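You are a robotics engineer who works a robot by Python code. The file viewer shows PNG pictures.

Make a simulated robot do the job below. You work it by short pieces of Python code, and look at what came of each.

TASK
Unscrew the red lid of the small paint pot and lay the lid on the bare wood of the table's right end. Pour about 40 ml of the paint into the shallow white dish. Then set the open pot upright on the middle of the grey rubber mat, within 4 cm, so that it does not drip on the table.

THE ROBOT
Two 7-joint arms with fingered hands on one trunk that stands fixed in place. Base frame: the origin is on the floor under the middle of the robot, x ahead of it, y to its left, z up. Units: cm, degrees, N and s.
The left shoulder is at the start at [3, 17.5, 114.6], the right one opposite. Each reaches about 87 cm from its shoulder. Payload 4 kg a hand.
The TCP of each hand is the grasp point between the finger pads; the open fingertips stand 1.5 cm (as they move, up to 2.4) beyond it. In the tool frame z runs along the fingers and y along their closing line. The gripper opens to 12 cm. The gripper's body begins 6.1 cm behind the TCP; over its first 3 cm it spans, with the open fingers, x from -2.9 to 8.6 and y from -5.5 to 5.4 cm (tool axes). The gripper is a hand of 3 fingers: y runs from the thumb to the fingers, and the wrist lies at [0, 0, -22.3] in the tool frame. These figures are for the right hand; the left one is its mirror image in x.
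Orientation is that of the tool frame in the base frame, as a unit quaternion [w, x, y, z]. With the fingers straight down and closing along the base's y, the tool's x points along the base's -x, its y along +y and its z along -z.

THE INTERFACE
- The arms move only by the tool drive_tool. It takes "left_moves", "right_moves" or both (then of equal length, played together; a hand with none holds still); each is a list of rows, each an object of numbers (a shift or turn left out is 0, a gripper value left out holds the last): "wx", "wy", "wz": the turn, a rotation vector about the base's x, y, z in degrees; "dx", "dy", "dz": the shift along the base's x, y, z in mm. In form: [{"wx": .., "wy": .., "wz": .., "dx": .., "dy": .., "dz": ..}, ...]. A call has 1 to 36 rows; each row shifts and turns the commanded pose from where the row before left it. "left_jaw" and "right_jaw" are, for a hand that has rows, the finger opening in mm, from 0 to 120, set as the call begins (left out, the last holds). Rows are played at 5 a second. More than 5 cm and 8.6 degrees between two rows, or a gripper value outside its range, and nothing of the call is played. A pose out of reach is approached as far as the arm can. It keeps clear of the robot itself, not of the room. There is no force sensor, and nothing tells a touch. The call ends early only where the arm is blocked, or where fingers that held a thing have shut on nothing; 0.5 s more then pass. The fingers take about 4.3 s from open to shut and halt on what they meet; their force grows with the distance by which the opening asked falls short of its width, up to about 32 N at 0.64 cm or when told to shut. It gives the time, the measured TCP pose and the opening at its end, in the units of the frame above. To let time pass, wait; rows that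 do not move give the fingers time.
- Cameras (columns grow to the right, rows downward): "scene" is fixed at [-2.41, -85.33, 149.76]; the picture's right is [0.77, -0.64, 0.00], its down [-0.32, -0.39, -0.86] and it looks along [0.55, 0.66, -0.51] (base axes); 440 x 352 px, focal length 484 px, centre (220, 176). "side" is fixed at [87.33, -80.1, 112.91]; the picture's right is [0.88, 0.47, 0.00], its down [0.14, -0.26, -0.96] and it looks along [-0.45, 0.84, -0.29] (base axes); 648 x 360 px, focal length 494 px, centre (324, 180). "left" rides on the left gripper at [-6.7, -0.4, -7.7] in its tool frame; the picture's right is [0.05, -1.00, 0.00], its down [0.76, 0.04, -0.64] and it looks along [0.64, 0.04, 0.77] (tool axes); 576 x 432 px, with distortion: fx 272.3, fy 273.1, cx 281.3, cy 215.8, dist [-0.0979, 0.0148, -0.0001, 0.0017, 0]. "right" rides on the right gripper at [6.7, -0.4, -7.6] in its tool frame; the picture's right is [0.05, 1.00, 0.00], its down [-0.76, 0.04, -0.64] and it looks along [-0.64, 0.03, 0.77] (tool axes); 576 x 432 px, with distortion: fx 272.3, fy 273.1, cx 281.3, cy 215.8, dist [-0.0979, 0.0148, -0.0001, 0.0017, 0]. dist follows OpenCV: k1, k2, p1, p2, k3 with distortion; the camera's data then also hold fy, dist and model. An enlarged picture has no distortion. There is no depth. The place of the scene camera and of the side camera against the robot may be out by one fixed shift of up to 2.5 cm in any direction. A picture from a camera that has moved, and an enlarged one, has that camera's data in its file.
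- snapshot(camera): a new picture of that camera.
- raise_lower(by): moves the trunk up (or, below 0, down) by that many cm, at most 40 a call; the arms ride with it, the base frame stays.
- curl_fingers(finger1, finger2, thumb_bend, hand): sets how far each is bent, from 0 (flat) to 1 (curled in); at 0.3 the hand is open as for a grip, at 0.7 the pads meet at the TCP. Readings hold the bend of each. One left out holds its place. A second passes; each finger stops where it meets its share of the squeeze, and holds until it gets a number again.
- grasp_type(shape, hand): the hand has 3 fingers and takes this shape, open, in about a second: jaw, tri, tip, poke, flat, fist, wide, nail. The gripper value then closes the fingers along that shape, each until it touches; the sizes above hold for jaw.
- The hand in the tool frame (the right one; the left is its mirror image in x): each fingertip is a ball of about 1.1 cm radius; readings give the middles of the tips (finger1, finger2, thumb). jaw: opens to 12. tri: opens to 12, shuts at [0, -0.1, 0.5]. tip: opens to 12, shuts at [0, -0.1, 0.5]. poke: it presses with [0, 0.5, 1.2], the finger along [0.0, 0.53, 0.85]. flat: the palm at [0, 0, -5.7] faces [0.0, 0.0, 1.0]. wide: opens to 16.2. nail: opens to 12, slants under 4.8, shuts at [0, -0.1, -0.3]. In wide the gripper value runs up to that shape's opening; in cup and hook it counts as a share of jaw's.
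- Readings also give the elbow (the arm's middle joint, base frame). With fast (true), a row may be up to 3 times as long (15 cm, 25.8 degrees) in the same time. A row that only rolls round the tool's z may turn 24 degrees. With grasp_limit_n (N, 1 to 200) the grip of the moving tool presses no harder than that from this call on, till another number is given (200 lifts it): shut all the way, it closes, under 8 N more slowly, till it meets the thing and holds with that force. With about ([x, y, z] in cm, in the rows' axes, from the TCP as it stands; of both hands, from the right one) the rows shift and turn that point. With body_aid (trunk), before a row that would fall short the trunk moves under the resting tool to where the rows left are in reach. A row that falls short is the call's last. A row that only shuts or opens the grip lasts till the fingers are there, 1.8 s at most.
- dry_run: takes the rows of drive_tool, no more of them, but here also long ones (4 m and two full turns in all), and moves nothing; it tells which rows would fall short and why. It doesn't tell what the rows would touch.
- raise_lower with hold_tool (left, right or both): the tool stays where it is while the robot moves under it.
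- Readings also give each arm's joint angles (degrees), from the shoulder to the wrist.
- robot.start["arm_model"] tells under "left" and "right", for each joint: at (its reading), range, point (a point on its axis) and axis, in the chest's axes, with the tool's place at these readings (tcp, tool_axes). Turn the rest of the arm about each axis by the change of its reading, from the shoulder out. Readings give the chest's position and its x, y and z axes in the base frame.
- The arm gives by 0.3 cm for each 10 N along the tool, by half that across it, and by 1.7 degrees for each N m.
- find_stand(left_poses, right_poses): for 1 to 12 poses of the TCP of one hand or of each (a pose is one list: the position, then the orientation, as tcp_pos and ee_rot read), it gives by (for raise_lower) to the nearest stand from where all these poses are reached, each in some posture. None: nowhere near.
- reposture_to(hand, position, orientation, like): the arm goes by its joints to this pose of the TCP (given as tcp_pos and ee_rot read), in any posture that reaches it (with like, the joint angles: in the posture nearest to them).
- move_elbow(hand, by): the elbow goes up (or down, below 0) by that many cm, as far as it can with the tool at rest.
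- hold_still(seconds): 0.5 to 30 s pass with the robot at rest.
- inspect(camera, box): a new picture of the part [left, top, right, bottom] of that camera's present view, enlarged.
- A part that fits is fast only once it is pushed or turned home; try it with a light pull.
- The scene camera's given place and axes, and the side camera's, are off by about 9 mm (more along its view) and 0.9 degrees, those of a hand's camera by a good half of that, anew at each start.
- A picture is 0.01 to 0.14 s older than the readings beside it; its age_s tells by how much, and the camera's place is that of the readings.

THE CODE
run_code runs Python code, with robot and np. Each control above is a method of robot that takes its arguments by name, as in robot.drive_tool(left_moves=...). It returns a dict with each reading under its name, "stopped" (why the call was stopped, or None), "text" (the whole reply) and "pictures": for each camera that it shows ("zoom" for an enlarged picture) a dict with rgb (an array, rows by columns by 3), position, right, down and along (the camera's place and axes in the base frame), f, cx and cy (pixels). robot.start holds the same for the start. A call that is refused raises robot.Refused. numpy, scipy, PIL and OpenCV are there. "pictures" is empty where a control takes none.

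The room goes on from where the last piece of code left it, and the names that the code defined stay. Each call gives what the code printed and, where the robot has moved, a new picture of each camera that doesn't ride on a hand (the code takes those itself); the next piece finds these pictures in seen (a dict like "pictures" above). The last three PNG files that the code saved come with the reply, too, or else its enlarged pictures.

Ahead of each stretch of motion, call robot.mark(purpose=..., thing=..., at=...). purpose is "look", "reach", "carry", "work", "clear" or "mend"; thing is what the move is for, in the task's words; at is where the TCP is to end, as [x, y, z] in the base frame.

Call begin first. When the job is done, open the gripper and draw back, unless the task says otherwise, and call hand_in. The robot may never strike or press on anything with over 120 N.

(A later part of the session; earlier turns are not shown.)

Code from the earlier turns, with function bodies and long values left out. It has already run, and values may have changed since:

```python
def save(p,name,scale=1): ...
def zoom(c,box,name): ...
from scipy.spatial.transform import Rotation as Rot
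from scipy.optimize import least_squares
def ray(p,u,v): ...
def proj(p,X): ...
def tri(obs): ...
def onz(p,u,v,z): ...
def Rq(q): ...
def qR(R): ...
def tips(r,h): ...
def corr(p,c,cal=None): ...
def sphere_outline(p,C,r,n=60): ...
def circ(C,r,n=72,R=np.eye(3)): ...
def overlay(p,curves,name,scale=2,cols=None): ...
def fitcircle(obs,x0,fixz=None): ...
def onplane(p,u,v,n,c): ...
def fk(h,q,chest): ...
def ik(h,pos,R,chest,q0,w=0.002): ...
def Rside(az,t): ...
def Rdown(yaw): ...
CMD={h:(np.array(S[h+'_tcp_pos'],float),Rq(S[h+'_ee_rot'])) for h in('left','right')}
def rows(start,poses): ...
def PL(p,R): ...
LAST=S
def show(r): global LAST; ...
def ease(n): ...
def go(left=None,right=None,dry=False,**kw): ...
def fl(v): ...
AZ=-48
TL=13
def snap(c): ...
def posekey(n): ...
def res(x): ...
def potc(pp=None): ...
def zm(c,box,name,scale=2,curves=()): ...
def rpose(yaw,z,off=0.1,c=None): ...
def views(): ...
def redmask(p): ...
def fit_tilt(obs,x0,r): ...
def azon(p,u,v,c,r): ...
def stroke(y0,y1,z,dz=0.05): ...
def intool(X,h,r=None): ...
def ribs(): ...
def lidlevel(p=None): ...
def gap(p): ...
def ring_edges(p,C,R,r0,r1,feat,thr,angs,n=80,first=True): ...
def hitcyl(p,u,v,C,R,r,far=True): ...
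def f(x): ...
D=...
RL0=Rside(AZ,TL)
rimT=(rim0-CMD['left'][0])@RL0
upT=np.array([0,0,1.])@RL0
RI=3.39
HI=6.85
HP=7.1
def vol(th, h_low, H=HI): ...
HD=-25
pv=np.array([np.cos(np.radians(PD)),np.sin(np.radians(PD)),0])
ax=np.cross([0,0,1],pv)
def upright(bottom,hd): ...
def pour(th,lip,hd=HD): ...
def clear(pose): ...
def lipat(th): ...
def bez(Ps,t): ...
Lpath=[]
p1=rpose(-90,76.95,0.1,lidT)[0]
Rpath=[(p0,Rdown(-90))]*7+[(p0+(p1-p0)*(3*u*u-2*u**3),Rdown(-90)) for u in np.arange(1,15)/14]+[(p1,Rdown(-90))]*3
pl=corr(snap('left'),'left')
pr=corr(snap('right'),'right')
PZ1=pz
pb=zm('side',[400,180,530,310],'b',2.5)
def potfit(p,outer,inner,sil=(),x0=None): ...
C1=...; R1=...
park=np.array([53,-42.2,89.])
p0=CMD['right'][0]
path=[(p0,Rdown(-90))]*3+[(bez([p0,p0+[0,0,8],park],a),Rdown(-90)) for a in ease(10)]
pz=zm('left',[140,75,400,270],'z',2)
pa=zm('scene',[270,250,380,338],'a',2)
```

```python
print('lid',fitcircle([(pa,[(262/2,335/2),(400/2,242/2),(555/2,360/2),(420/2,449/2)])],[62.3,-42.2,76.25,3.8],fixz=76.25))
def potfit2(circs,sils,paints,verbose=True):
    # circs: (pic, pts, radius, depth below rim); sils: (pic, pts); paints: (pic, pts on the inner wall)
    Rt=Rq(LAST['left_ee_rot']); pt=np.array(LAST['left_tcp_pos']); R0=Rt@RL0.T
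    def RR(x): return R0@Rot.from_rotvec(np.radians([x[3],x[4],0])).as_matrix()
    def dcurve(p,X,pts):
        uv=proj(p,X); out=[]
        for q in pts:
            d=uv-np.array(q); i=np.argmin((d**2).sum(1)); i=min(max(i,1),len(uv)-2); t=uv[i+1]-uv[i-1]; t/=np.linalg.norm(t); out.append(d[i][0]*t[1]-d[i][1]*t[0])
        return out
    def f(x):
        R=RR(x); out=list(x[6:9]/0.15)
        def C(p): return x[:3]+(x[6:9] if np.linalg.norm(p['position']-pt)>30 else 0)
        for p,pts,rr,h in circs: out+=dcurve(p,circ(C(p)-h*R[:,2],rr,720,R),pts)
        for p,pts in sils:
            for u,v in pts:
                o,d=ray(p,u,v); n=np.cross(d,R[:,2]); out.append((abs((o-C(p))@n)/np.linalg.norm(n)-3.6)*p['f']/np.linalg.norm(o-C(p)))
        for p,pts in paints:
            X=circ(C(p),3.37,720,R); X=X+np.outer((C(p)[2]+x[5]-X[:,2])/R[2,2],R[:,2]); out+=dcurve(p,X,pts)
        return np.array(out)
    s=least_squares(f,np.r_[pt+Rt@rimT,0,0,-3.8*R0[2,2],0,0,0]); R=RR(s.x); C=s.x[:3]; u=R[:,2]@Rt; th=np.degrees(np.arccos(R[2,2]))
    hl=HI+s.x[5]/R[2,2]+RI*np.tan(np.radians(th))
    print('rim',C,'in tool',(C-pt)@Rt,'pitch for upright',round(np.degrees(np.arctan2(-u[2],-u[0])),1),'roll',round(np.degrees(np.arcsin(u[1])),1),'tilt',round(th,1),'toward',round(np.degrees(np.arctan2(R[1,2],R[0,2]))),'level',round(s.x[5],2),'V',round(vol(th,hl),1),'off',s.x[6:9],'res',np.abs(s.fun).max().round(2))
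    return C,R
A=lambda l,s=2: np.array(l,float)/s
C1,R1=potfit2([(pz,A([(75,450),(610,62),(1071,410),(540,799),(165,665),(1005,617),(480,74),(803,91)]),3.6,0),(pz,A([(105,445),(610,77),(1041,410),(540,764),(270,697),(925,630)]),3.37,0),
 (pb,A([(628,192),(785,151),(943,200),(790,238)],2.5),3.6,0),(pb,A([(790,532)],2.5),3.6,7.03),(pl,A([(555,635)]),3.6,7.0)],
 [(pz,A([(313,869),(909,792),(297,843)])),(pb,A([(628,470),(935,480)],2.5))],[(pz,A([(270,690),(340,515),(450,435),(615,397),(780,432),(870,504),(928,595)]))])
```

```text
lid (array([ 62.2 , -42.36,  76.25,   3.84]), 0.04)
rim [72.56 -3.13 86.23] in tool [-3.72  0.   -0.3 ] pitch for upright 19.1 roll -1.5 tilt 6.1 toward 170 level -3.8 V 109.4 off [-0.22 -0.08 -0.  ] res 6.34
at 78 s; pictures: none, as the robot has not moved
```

```python
CMD['left']=(CMD['left'][0]+[-0.05,0,0.1],CMD['left'][1])
rimT=np.array([-3.76,-0.05,-0.33])
def setup(pitch,roll):
    global upT
    p,r=np.radians([pitch,roll]); upT=np.array([-np.cos(p)*np.cos(r),np.sin(r),-np.sin(p)*np.cos(r)])
setup(18.6,-1.3)
def Rup(hd):
    R=Rside(hd,TL); u=R@upT; a=np.cross(u,[0,0,1]); return Rot.from_rotvec(a/np.linalg.norm(a)*np.arccos(u[2])).as_matrix()@R
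RL0=Rup(AZ)
def upright(bottom,hd):
    R=Rup(hd); return (np.array(bottom)+[0,0,HP]-R@rimT,R)
def pour(th,lip=None,hd=HD):
    lip=lipat(th) if lip is None else lip
    T=Rot.from_rotvec(ax*np.radians(th)).as_matrix(); R=T@Rup(hd); return (np.array(lip)-T@pv*3.6-R@rimT,R)
def blend_from(start,poses,first):
    dp=start[0]-first[0]; dw=Rot.from_matrix(start[1]@first[1].T).as_rotvec(); n=len(poses); out=[]
    for a,(p,R) in zip(ease(n),poses): out.append((p+dp*(1-a),Rot.from_rotvec(dw*(1-a)).as_matrix()@R))
    return out
u=np.arange(1,17)/16; path=blend_from(CMD['left'],[pour(44*a) for a in 3*u*u-2*u**3],pour(0))
print(np.min([clear(l) for l in path],0))
t=robot.dry_run(left_moves=rows(CMD['left'],path+[pour(a) for a in range(48,70,4)]))['text']; print(t)
if t.startswith('every'):
    robot.mark(purpose='work',thing='paint',at=fl(pour(60)[0]))
    r=go(left=path); TH=44
    pl=corr(snap('left'),'left'); overlay(pl,[circ(D[:3],D[3])],'left_o.png',2)
    pz=zm('left',[140,75,400,270],'z',2)
    pb=zm('side',[400,190,530,310],'b',2.5)
```

```text
[ 1.2  10.29 22.92  3.  ]
every row is in reach
left fingertips at the last pose, as now bent (base frame): [[75.6, -2.8, 85.7], [73.9, -0.4, 85.3], [69.8, -6.0, 80.1]]
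t 82.0 stopped None chest [0.06, 0.1, 101.56]
left [71.82, -2.98, 83.4] err [ 0.01  0.06 -0.03] [ 0.02  0.05 -0.24] w 6.31 tips [[-1.42, 4.19, 0.5], [1.53, 4.18, 0.33], [-0.06, -4.42, 0.27]] q [-34.4, 69.8, -28.9, 69.9, -43.9, 11.0, 111.4]
right [52.94, -42.28, 89.0] err [-0.06 -0.08  0.  ] [-0.08  0.24 -0.  ] w 9.08 tips [[1.55, 5.52, 0.46], [-1.47, 5.5, 0.52], [-0.1, -5.65, 0.38]] q [19.4, 38.2, -4.0, 70.4, -17.7, 64.8, -15.8]
at 83 s; pictures: scene, side, left_o.png, z.png, b.png
```

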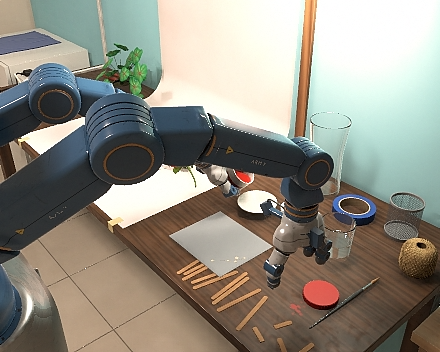

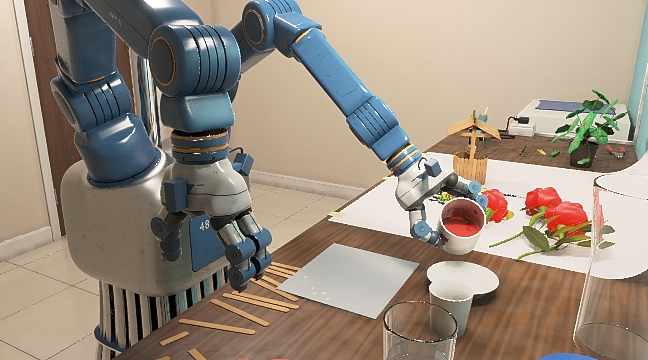

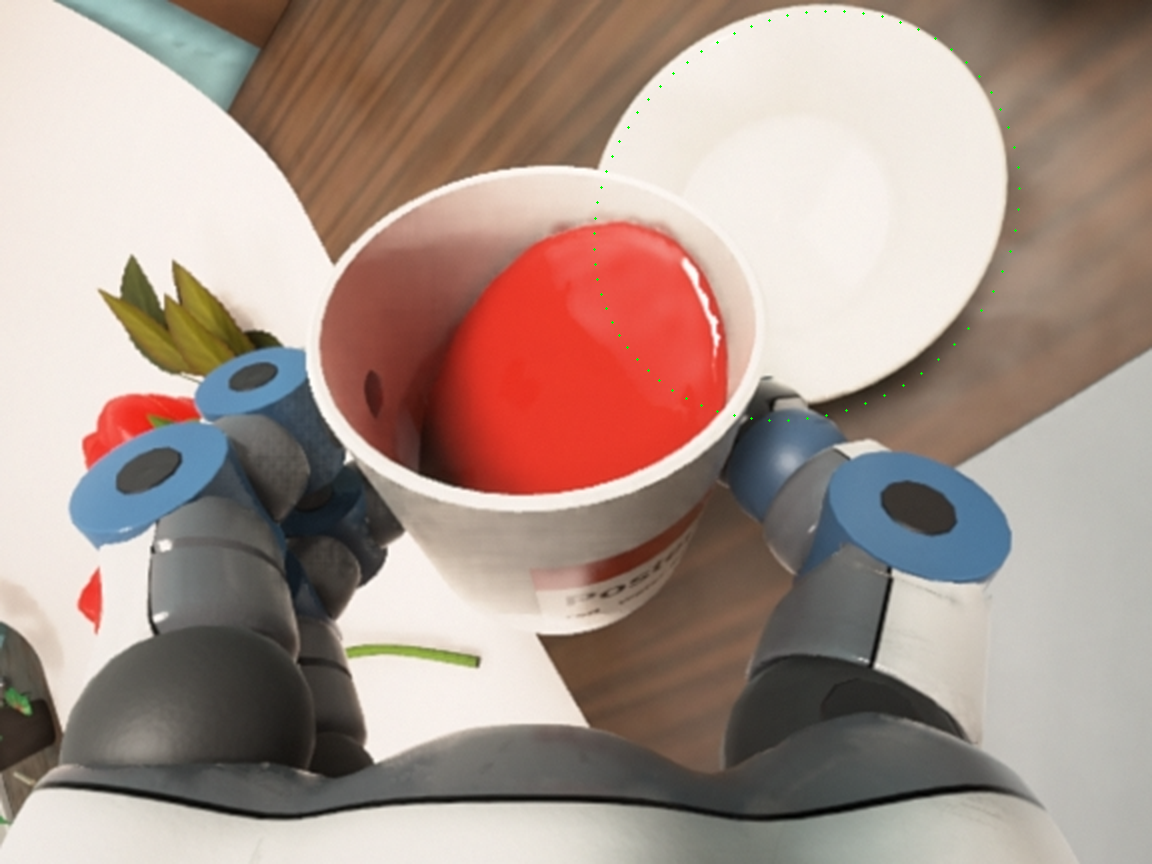

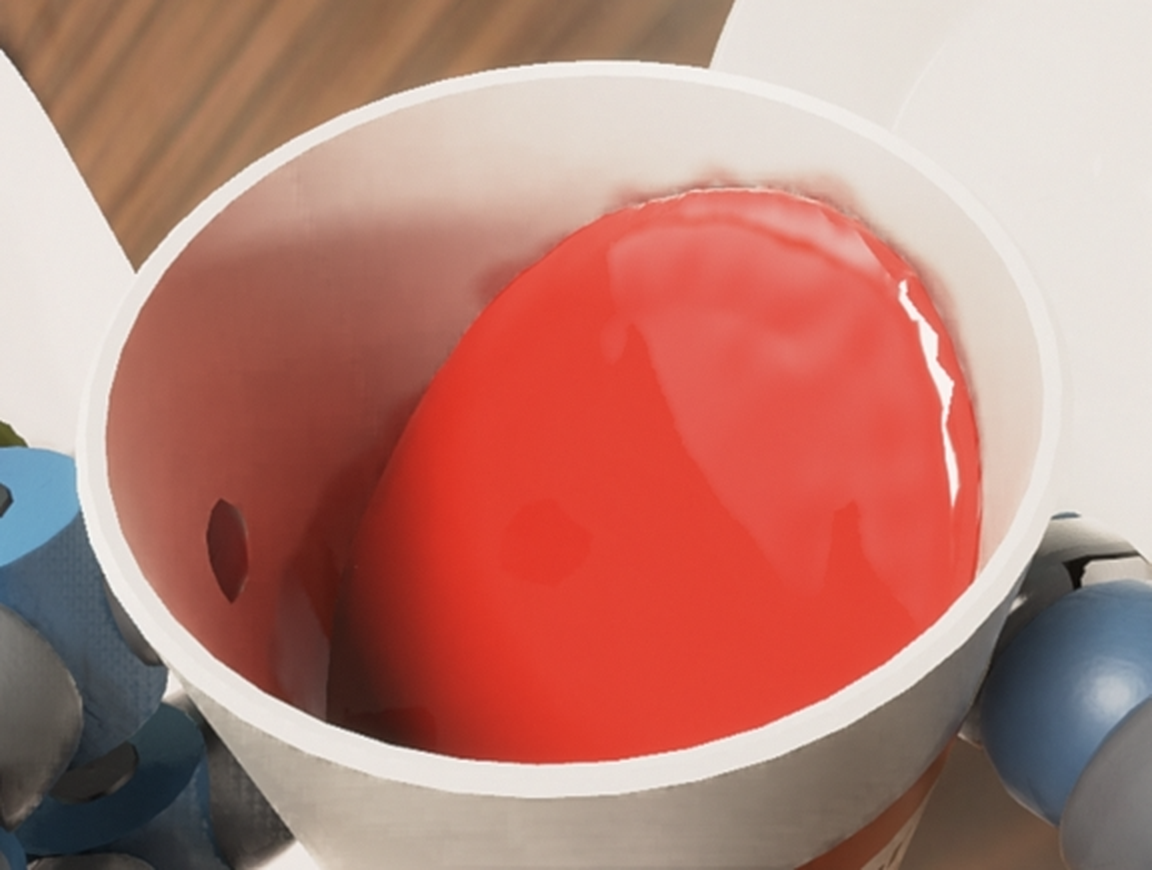

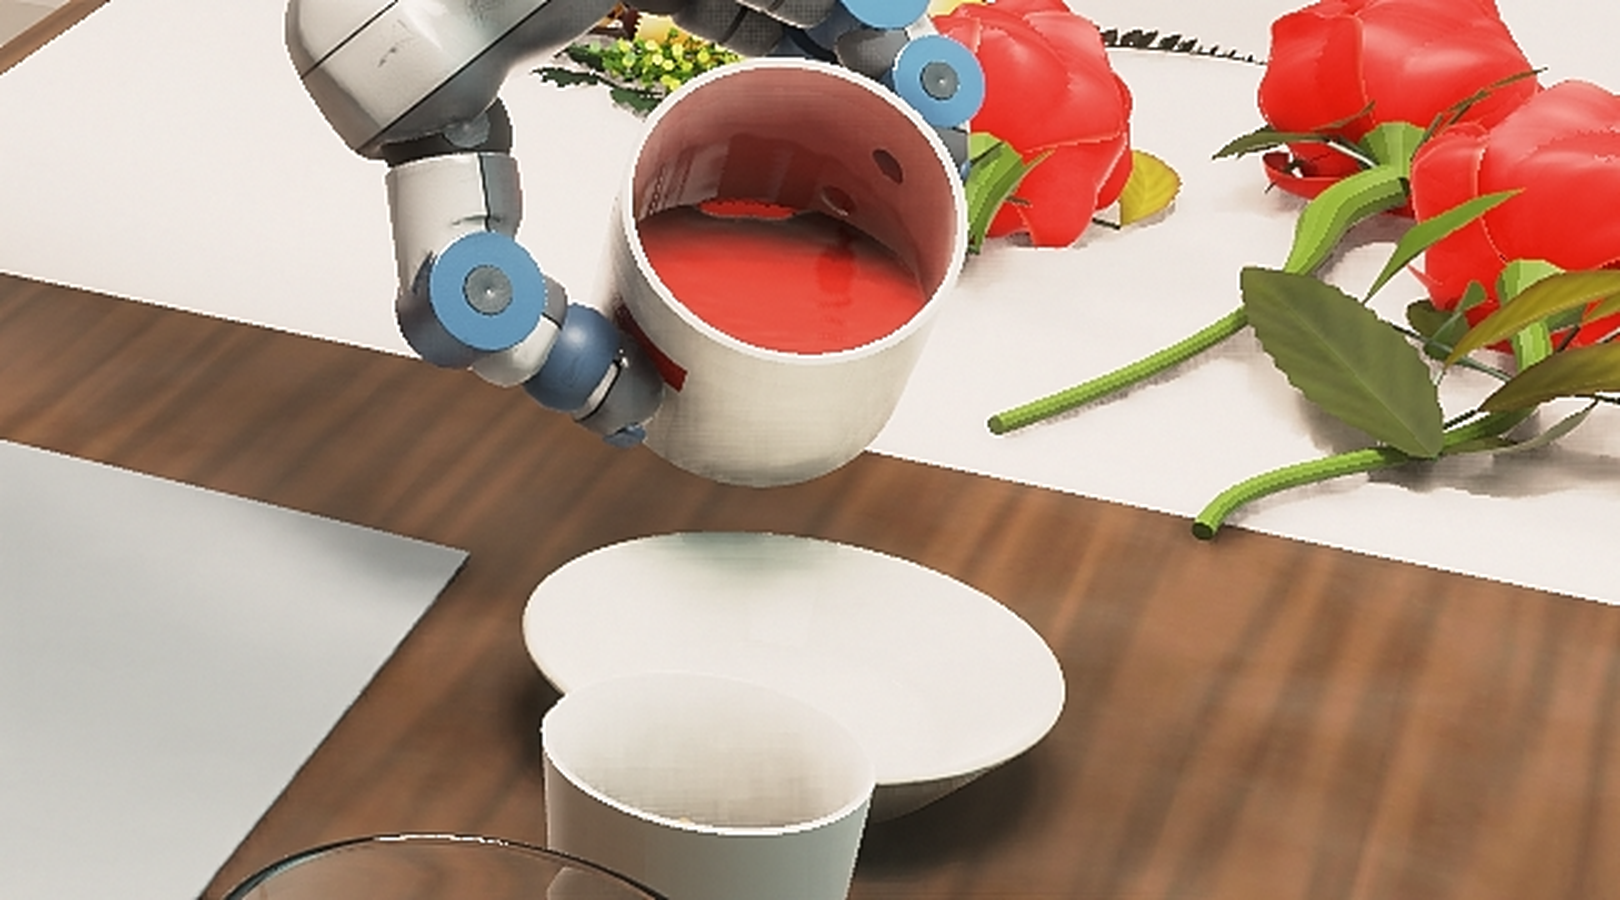

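```python
C2,R2=potfit2([(pz,A([(76,450),(610,60),(540,798),(165,665),(1005,617),(711,69),(135,272)]),3.6,0),(pz,A([(106,445),(610,75),(1041,410),(540,763),(326,723),(974,578)]),3.37,0),
 (pb,A([(622,195),(780,57),(970,215),(815,365)],2.5),3.6,0),(pb,A([(762,487)],2.5),3.6,7.03),(pl,A([(555,635)]),3.6,7.0)],
 [(pz,A([(313,869),(297,843)])),(pb,A([(910,380)],2.5))],[(pz,A([(382,475),(430,380),(500,295),(610,215),(730,187),(860,220),(950,340),(981,460),(974,578)]))])
pd_=zm('left',[280,0,520,210],'z',2)
print(fitcircle([(pl,A([(598,168),(825,3),(1008,180),(810,402),(940,340),(680,53),(955,55)]))],D,fixz=D[2]))
print(fitcircle([(pl,A([(598,168),(825,3),(1008,180),(810,402),(940,340),(680,53),(955,55)])),(pb,A([(522,625),(740,532),(1066,690),(890,783)],2.5))],D))
print(fitcircle([(pl,A([(686,190),(795,117),(892,205),(850,280)]))],[75,-9.5,75.3,2.8],fixz=75.35))
```

```text
rim [73.64 -5.71 85.72] in tool [-4.01 -0.01 -0.26] pitch for upright 18.5 roll -1.0 tilt 43.9 toward -70 level -2.87 V 103.8 off [-0.25 -0.08 -0.09] res 3.95
(array([75.27, -9.61, 77.41,  5.49]), 0.87)
(array([75.12, -9.67, 77.48,  5.41]), 2.45)
(array([75.61, -9.79, 75.35,  3.05]), 1.29)
at 85 s; pictures: z.png
```

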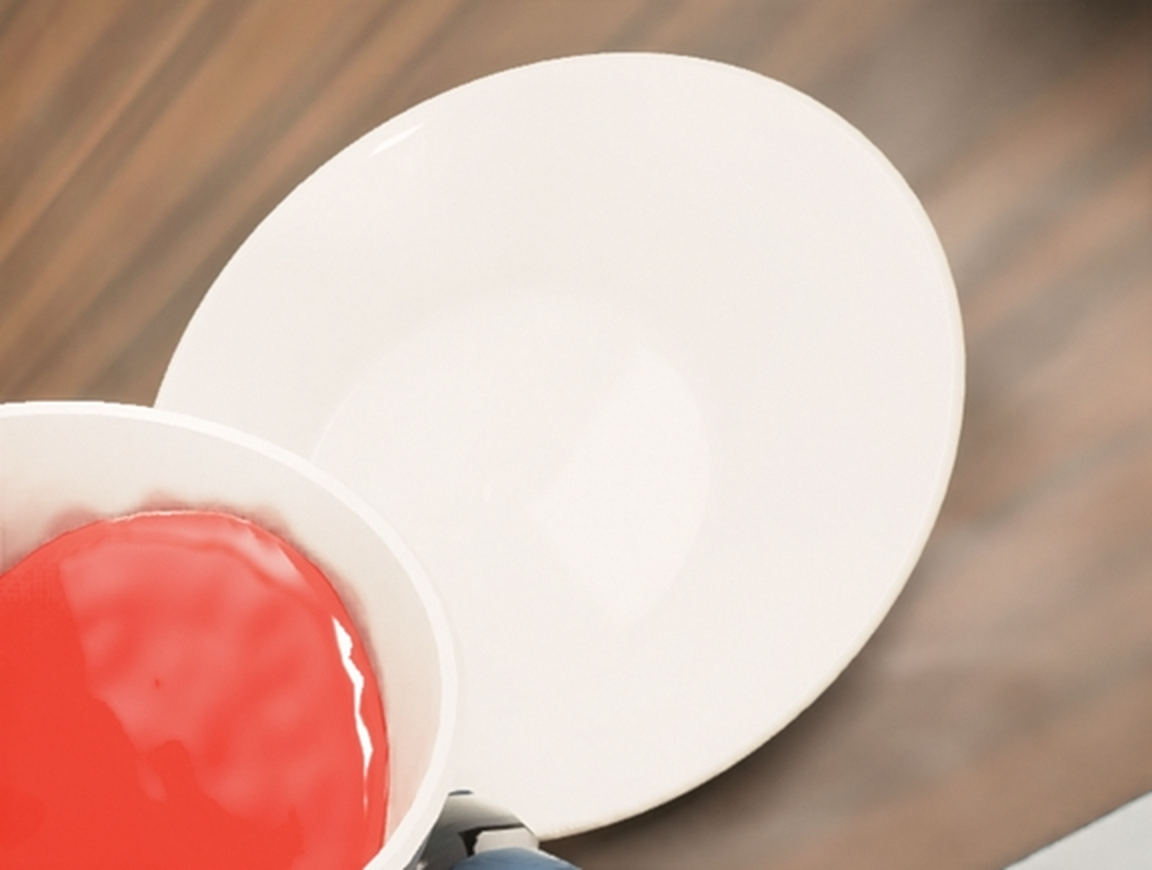

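```python
def tilt_to(th,n,hold=0):
    global TH
    u=np.arange(1,n+1)/n; path=[pour(TH+(th-TH)*a) for a in ease(n)]+[pour(th)]*hold; r=go(left=path); TH=th; return r
def pourviews():
    global pl,pz,pd_,pb
    pl=corr(snap('left'),'left'); pz=corr(robot.inspect(camera='left',box=[140,75,400,270])['pictures']['zoom'],'left'); pd_=corr(robot.inspect(camera='left',box=[280,0,520,210])['pictures']['zoom'],'left'); pb=corr(robot.inspect(camera='side',box=[400,190,530,310])['pictures']['zoom'],'side')
    overlay(pz,[],'z.png',2); overlay(pd_,[],'d.png',2); overlay(pb,[],'b.png',2.5)
r=tilt_to(56,16,4); pourviews()
```

```text
t 89.3 stopped None chest [0.06, 0.1, 101.55]
left [71.96, -3.51, 83.08] err [ 0.   -0.07 -0.05] [0.05 0.13 0.01] w 6.31 tips [[-1.59, 4.13, 0.5], [1.53, 4.18, 0.33], [-0.06, -4.42, 0.27]] q [-31.8, 72.8, -21.4, 59.8, -47.0, 28.5, 102.8]
right [52.93, -42.28, 89.0] err [-0.07 -0.08  0.  ] [-0.08  0.24 -0.  ] w 9.08 tips [[1.55, 5.52, 0.46], [-1.47, 5.5, 0.52], [-0.1, -5.65, 0.38]] q [19.4, 38.2, -4.0, 70.3, -17.7, 64.8, -15.8]
at 90 s; pictures: scene, side, z.png, d.png, b.png
```

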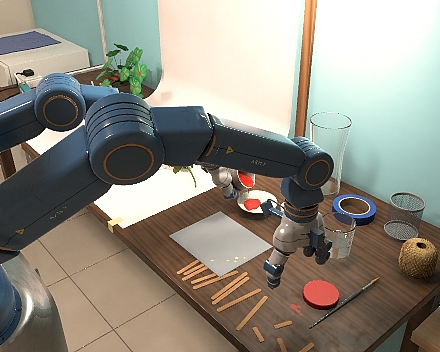

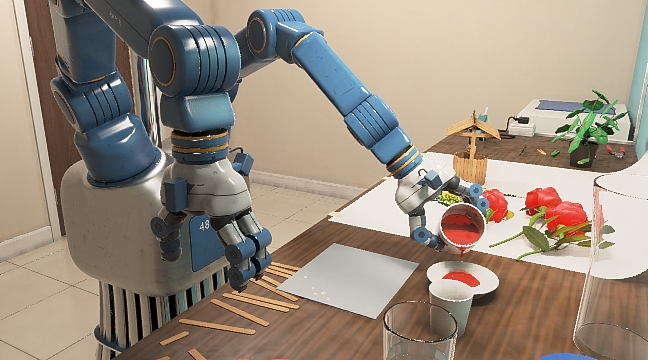

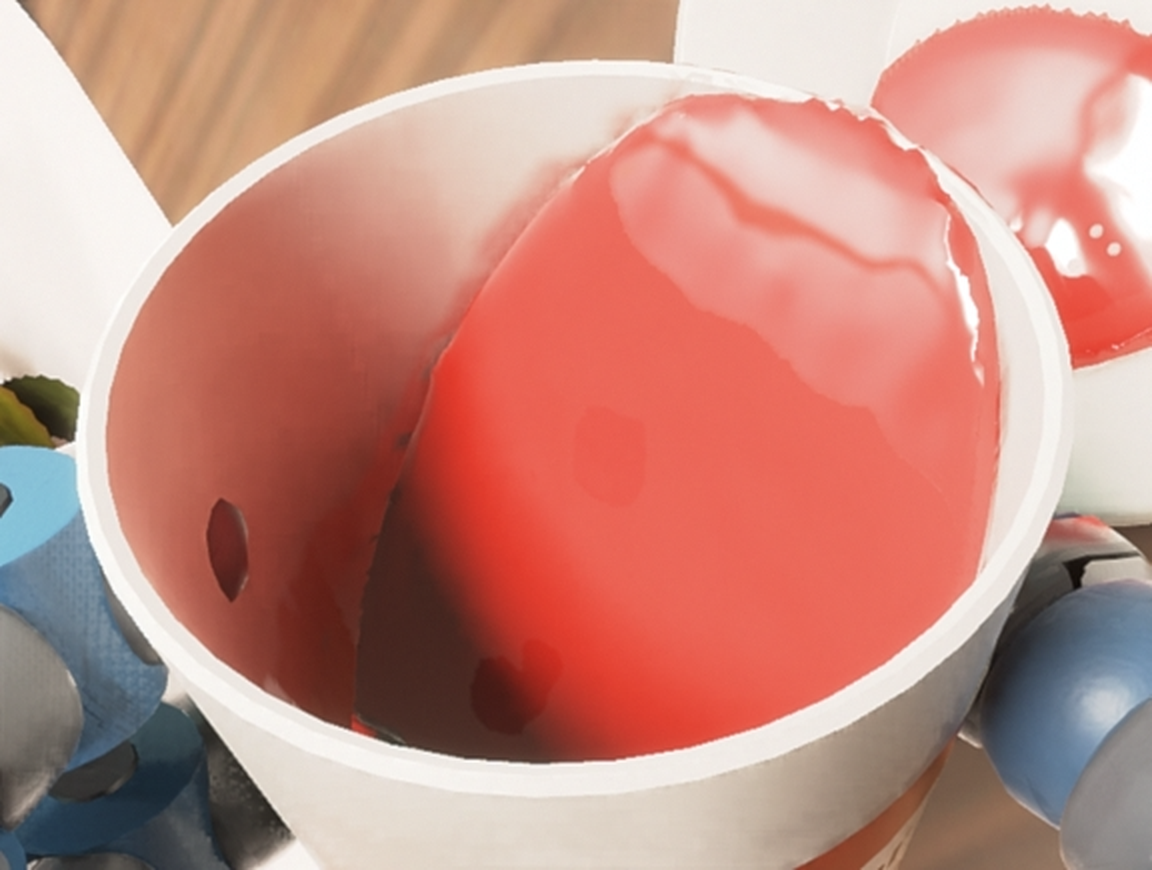

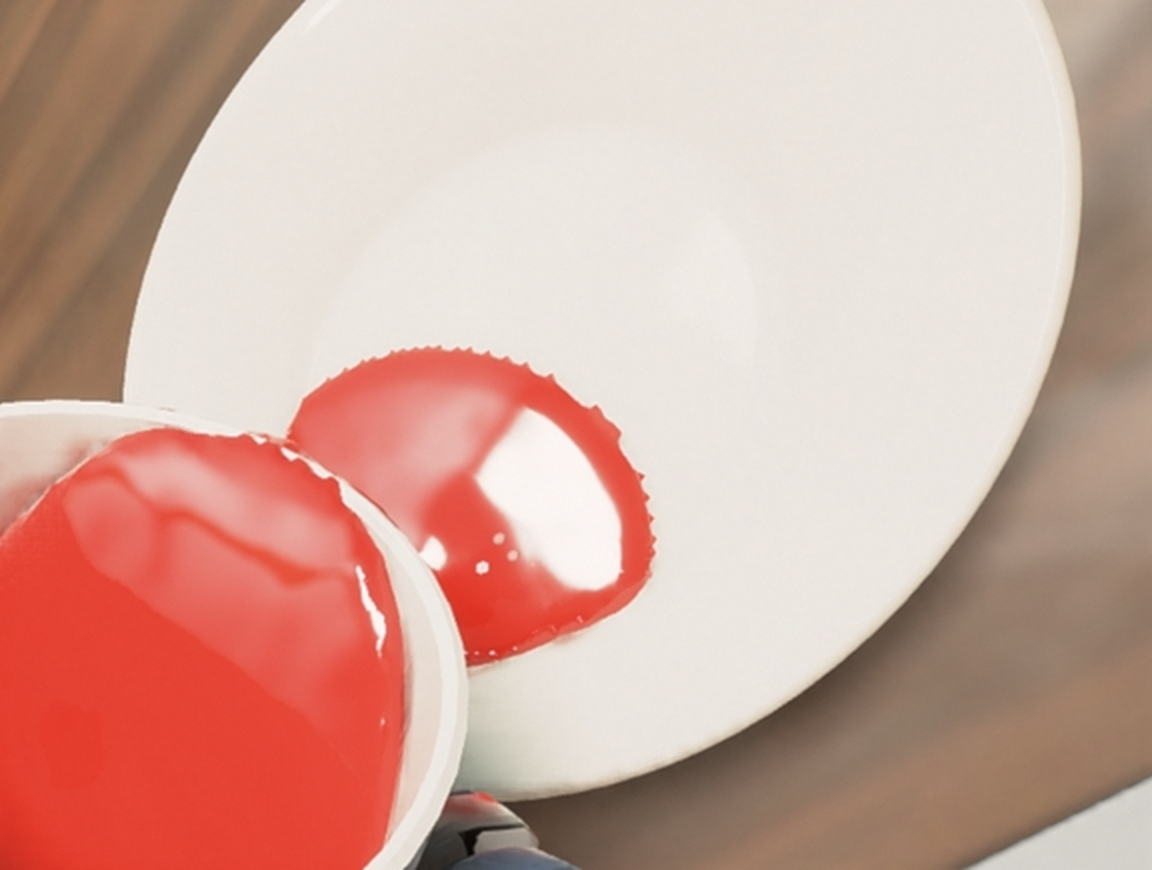

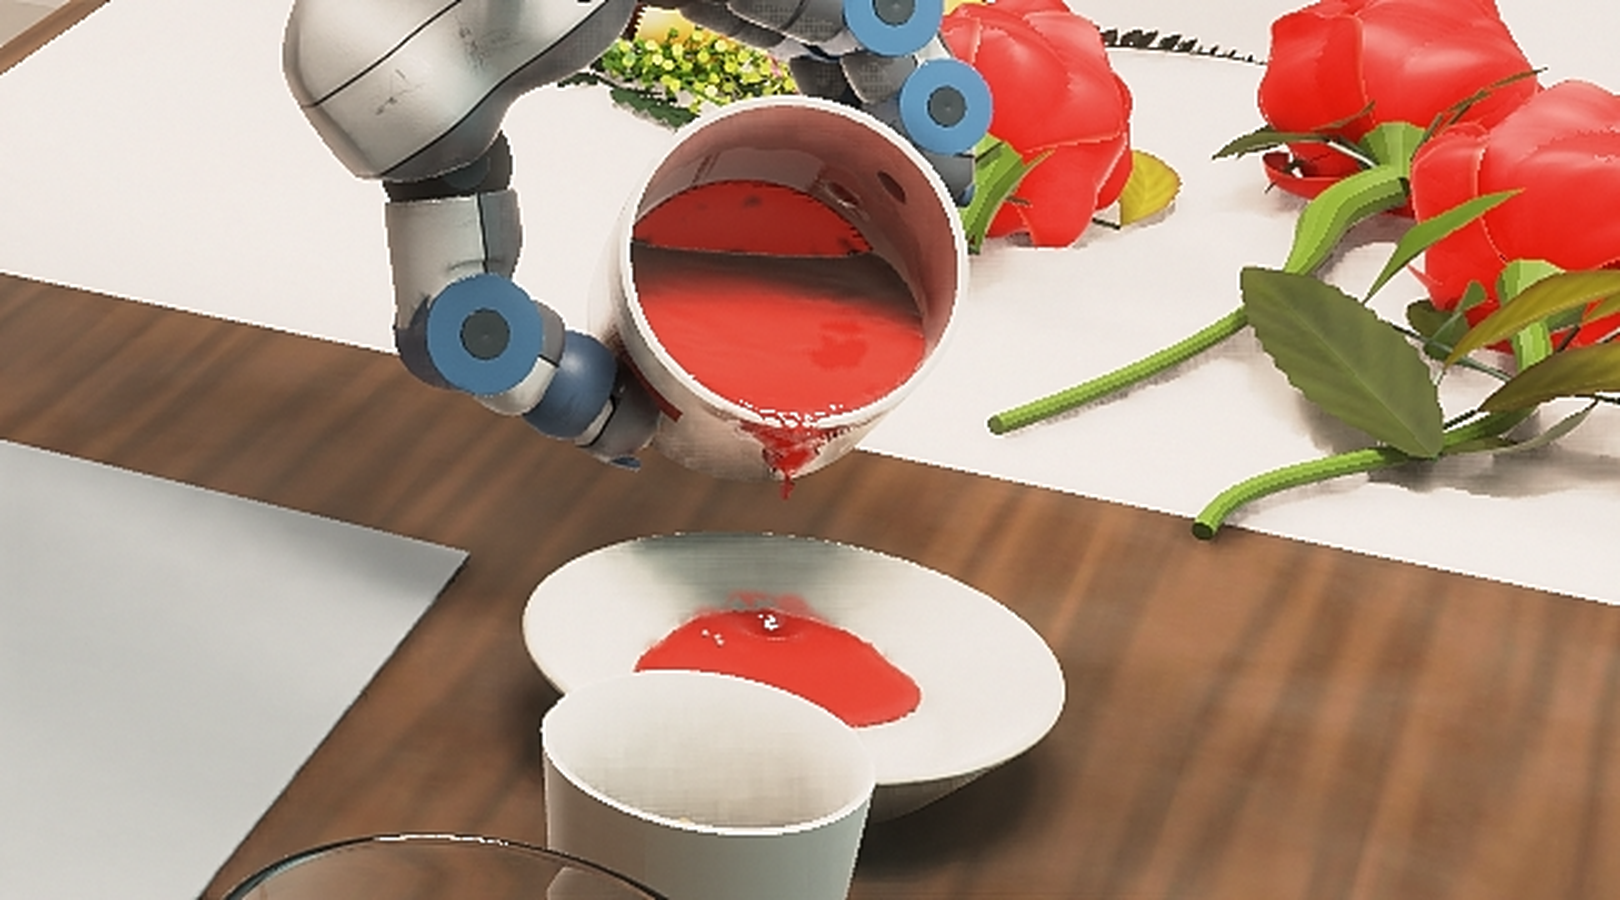

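```python
old=(pl,pz,pb,LAST)
Dc=np.array([75.1,-9.62])
def lipat(th):
    back=np.interp(th,[0,25,40,66],[1.0,0.2,0.0,0.0]); z=np.interp(th,[0,20,35,48,56,62,70],[86.0,85.4,84.4,83.2,82.3,81.6,80.7])
    return np.array([Dc[0],Dc[1],z])-back*pv
path=blend_from(CMD['left'],[pour(56+3*a) for a in ease(8)],pour(56))+[pour(59)]*4
r=go(left=path); TH=59; pourviews()
def potnow(r):
    R=Rq(r['left_ee_rot']); return np.array(r['left_tcp_pos'])+R@rimC,R@RL0.T
rimC=np.array([-3.92,0.0,-0.28])
def volfrom(p,pts,ref=(PZ1,C1,R1)):
    # the pot keeps its place in the hand camera's frame
    B0=np.array([ref[0]['right'],ref[0]['down'],ref[0]['along']]).T; B=np.array([p['right'],p['down'],p['along']]).T; T=B@B0.T
    C=p['position']+T@(ref[1]-ref[0]['position']); R=T@ref[2]; th=np.degrees(np.arccos(R[2,2]))
    lv=np.array([(R@hitcyl(p,u,v,C,R,3.37))[2] for u,v in pts]); return round(th,1),lv,np.array([vol(th,HI+l/R[2,2]+RI*np.tan(np.radians(th))) for l in lv]).round(0)
print(clear(path[-1]))
print(volfrom(old[1],A([(362,600),(392,490),(432,375),(490,275),(560,190),(997,430),(980,560)])))
```

```text
t 96.3 stopped None chest [0.05, 0.09, 101.55]
left [72.74, -4.86, 83.65] err [ 0.07 -0.01 -0.01] [ 0.01 -0.1  -0.03] w 6.31 tips [[-1.59, 4.13, 0.5], [1.53, 4.18, 0.33], [-0.06, -4.42, 0.27]] q [-31.1, 76.3, -18.7, 51.1, -45.5, 36.0, 97.6]
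right [52.93, -42.28, 89.0] err [-0.07 -0.08  0.  ] [-0.08  0.24 -0.  ] w 9.08 tips [[1.55, 5.52, 0.46], [-1.47, 5.5, 0.52], [-0.1, -5.65, 0.38]] q [19.4, 38.2, -4.0, 70.3, -17.7, 64.8, -15.8]
[ 1.02  8.42 21.23  3.24]
(np.float64(55.8), array([-2.38, -2.46, -2.41, -2.46, -2.5 , -2.48, -2.37]), array([100.,  96.,  99.,  97.,  94.,  96., 101.]))
at 97 s; pictures: scene, side, z.png, d.png, b.png
```

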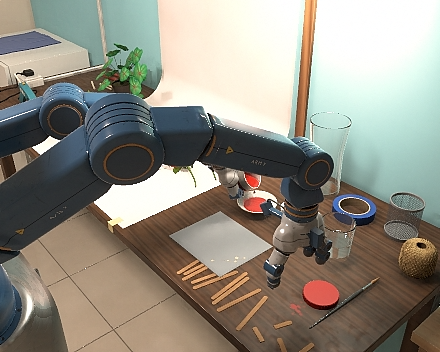

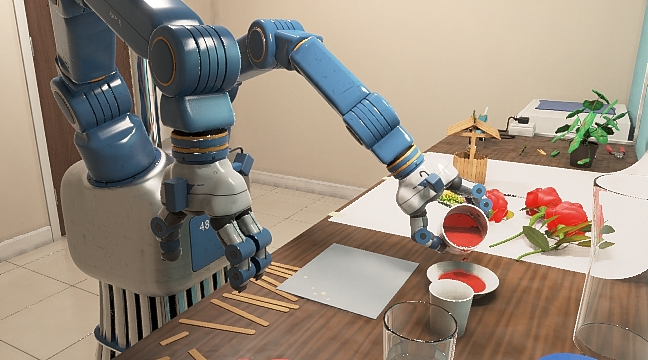

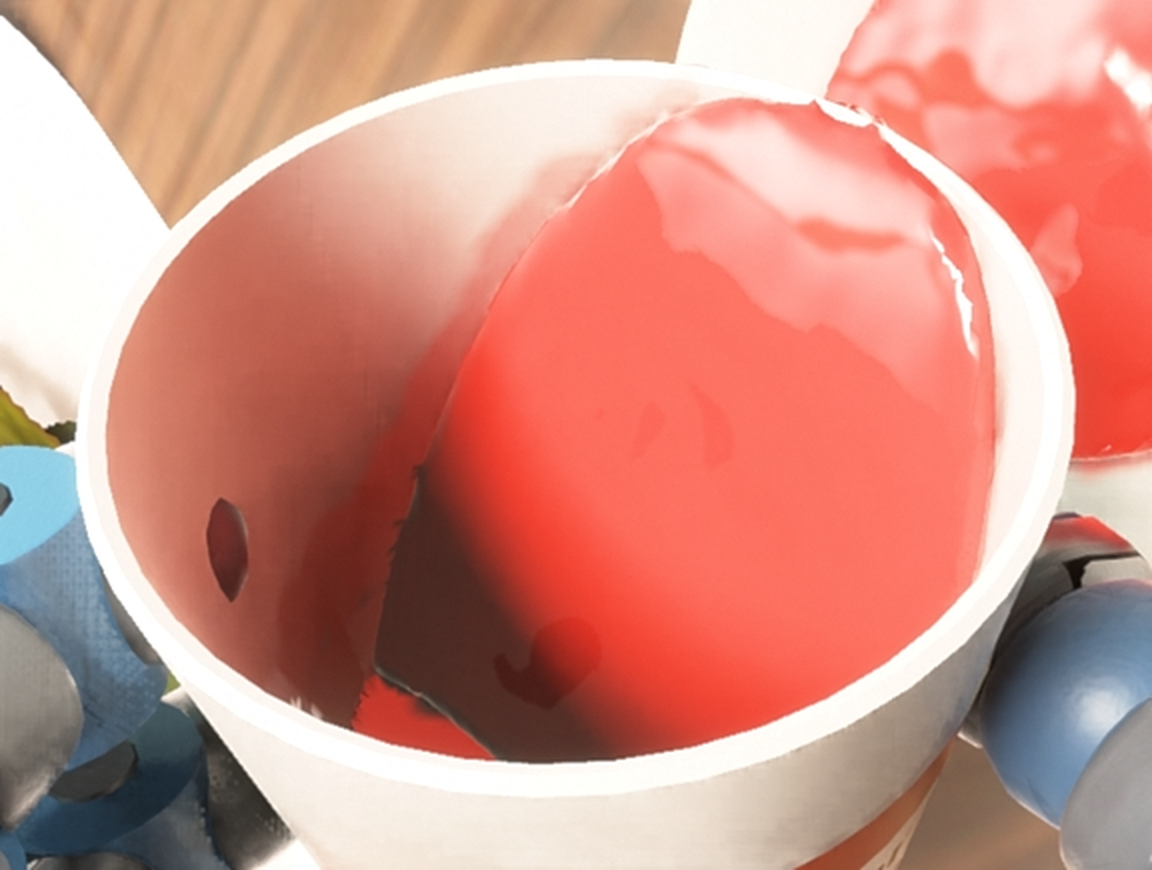

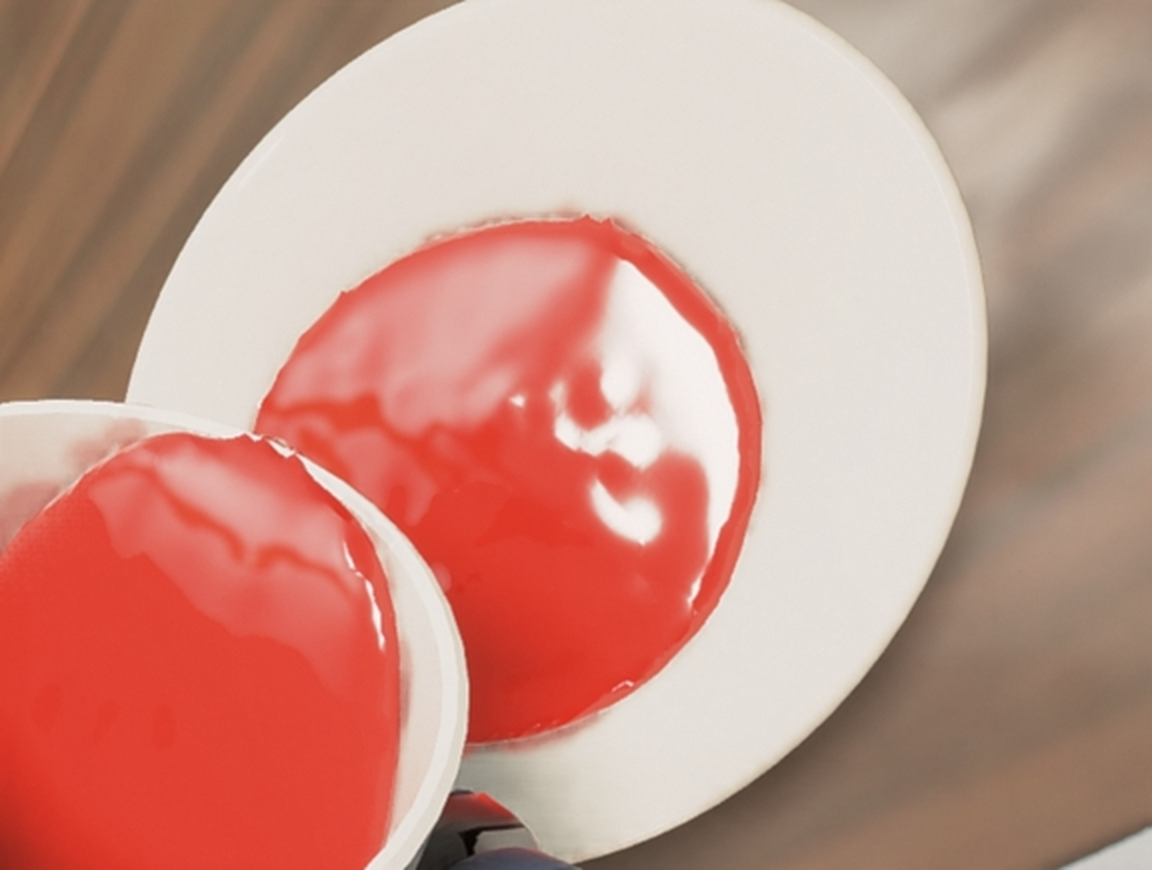

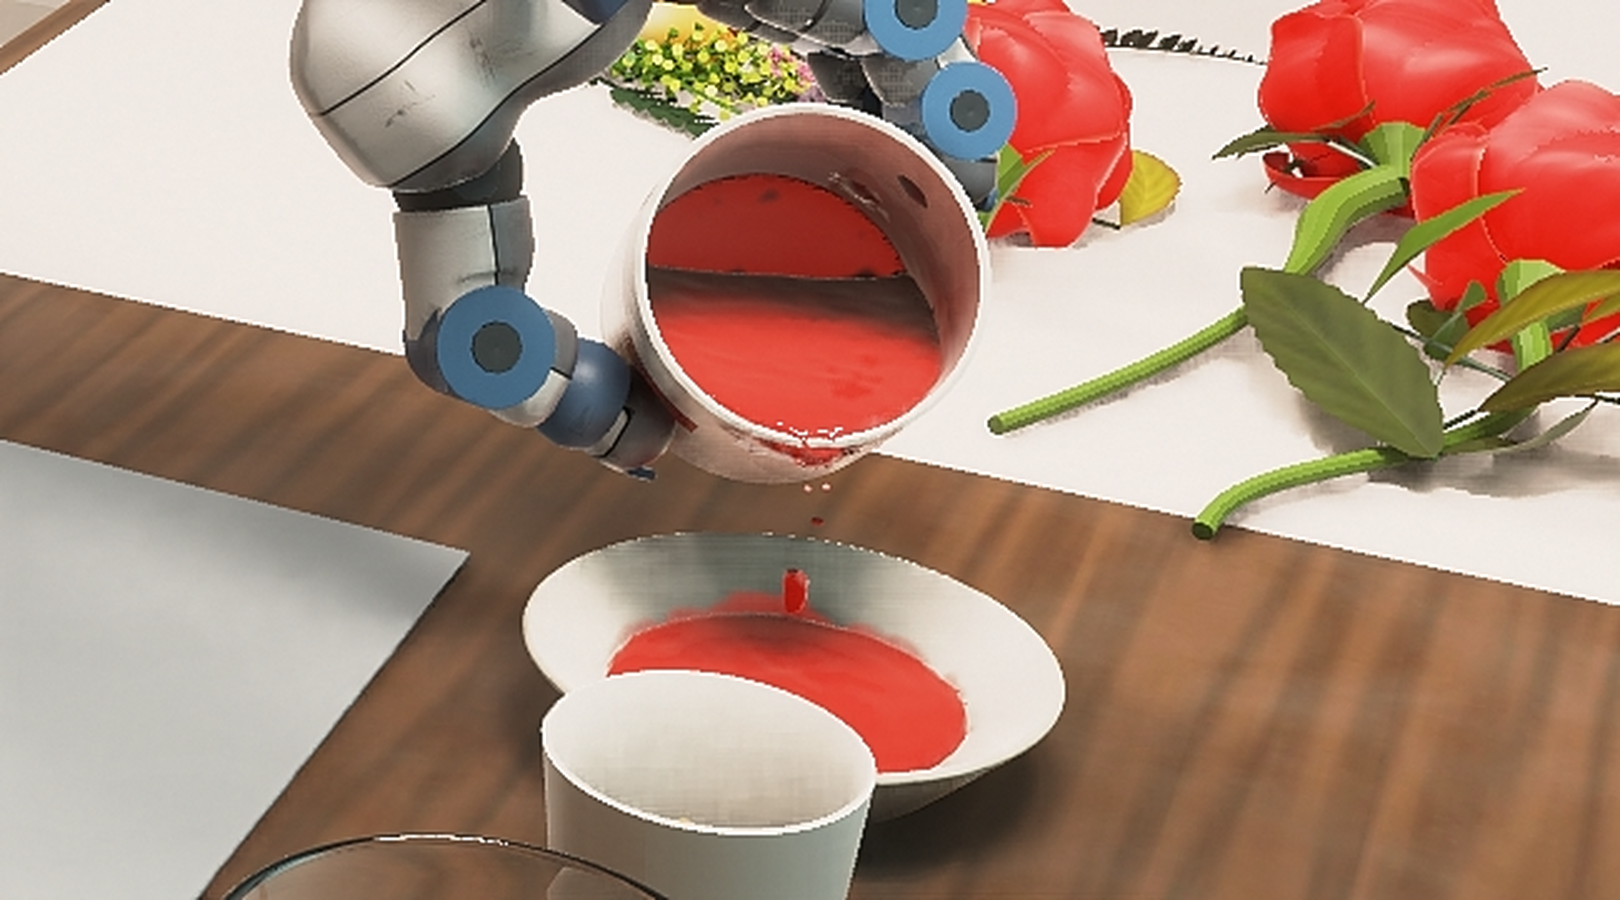

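```python
print(volfrom(pz,A([(383,600),(410,510),(440,420),(490,310),(560,210),(994,430),(974,570)])))
print(volfrom(PZ1,A([(270,690),(340,515),(450,435),(615,397),(780,432),(870,504),(928,595)])))
Dl,e=fitcircle([(pd_,A([(126,400),(215,200),(465,1),(785,1),(940,155),(987,350),(900,630),(575,861)]))],[75.2,-9.6,77.45,5.47],fixz=77.45); print(Dl,e)
Ds,e=fitcircle([(pb,A([(522,625),(740,532),(1066,690),(890,783)],2.5))],[75,-9.6,77.45,5.47],fixz=77.45); print(Ds,e)
R0_,Z0_,R1_,Z1_=2.95,75.45,5.28,77.45
def cone(p,u,v,c):
    zz=np.linspace(77.6,75.0,521); o,d=ray(p,u,v); X=o+np.outer((zz-o[2])/d[2],d); g=np.linalg.norm(X[:,:2]-c[:2],axis=1)-(R0_+(zz-Z0_)*(R1_-R0_)/(Z1_-Z0_)); k=np.where(g>0)[0]; return zz[k[0]] if len(k) else np.nan
def vdish(z):
    h=z-Z0_; r=R0_+h*(R1_-R0_)/(Z1_-Z0_); return np.pi*h*(R0_**2+R0_*r+r*r)/3
zz=np.array([cone(pd_,u,v,Dl) for u,v in A([(258,415),(345,295),(450,238),(590,218),(720,305),(762,440),(720,605),(600,712),(480,744)])]); print(zz,vdish(zz))
zz=np.array([cone(pb,u,v,Ds) for u,v in A([(608,668),(650,626),(760,613),(880,636),(967,715)],2.5)]); print(zz,vdish(zz))
pourviews()
```

```text
(np.float64(58.9), array([-2.55, -2.65, -2.63, -2.59, -2.61, -2.57, -2.51]), array([85., 80., 81., 83., 82., 84., 87.]))
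(np.float64(6.1), array([-3.97, -3.85, -3.8 , -3.74, -3.73, -3.83, -3.67]), array([103., 107., 109., 111., 112., 108., 114.]))
[75.01 -9.55 77.45  5.41] 1.01
[74.92 -9.8  77.45  5.46] 0.07
[76.15 76.02 75.88 75.86 75.82 75.86 76.03 76.05 76.05] [24.92 19.15 13.68 13.31 11.67 13.31 19.77 20.6  20.6 ]
[76.09 76.25 76.27 76.3  76.12] [22.51 29.51 30.7  32.16 23.81]
at 101 s; pictures: z.png, d.png, b.png
```

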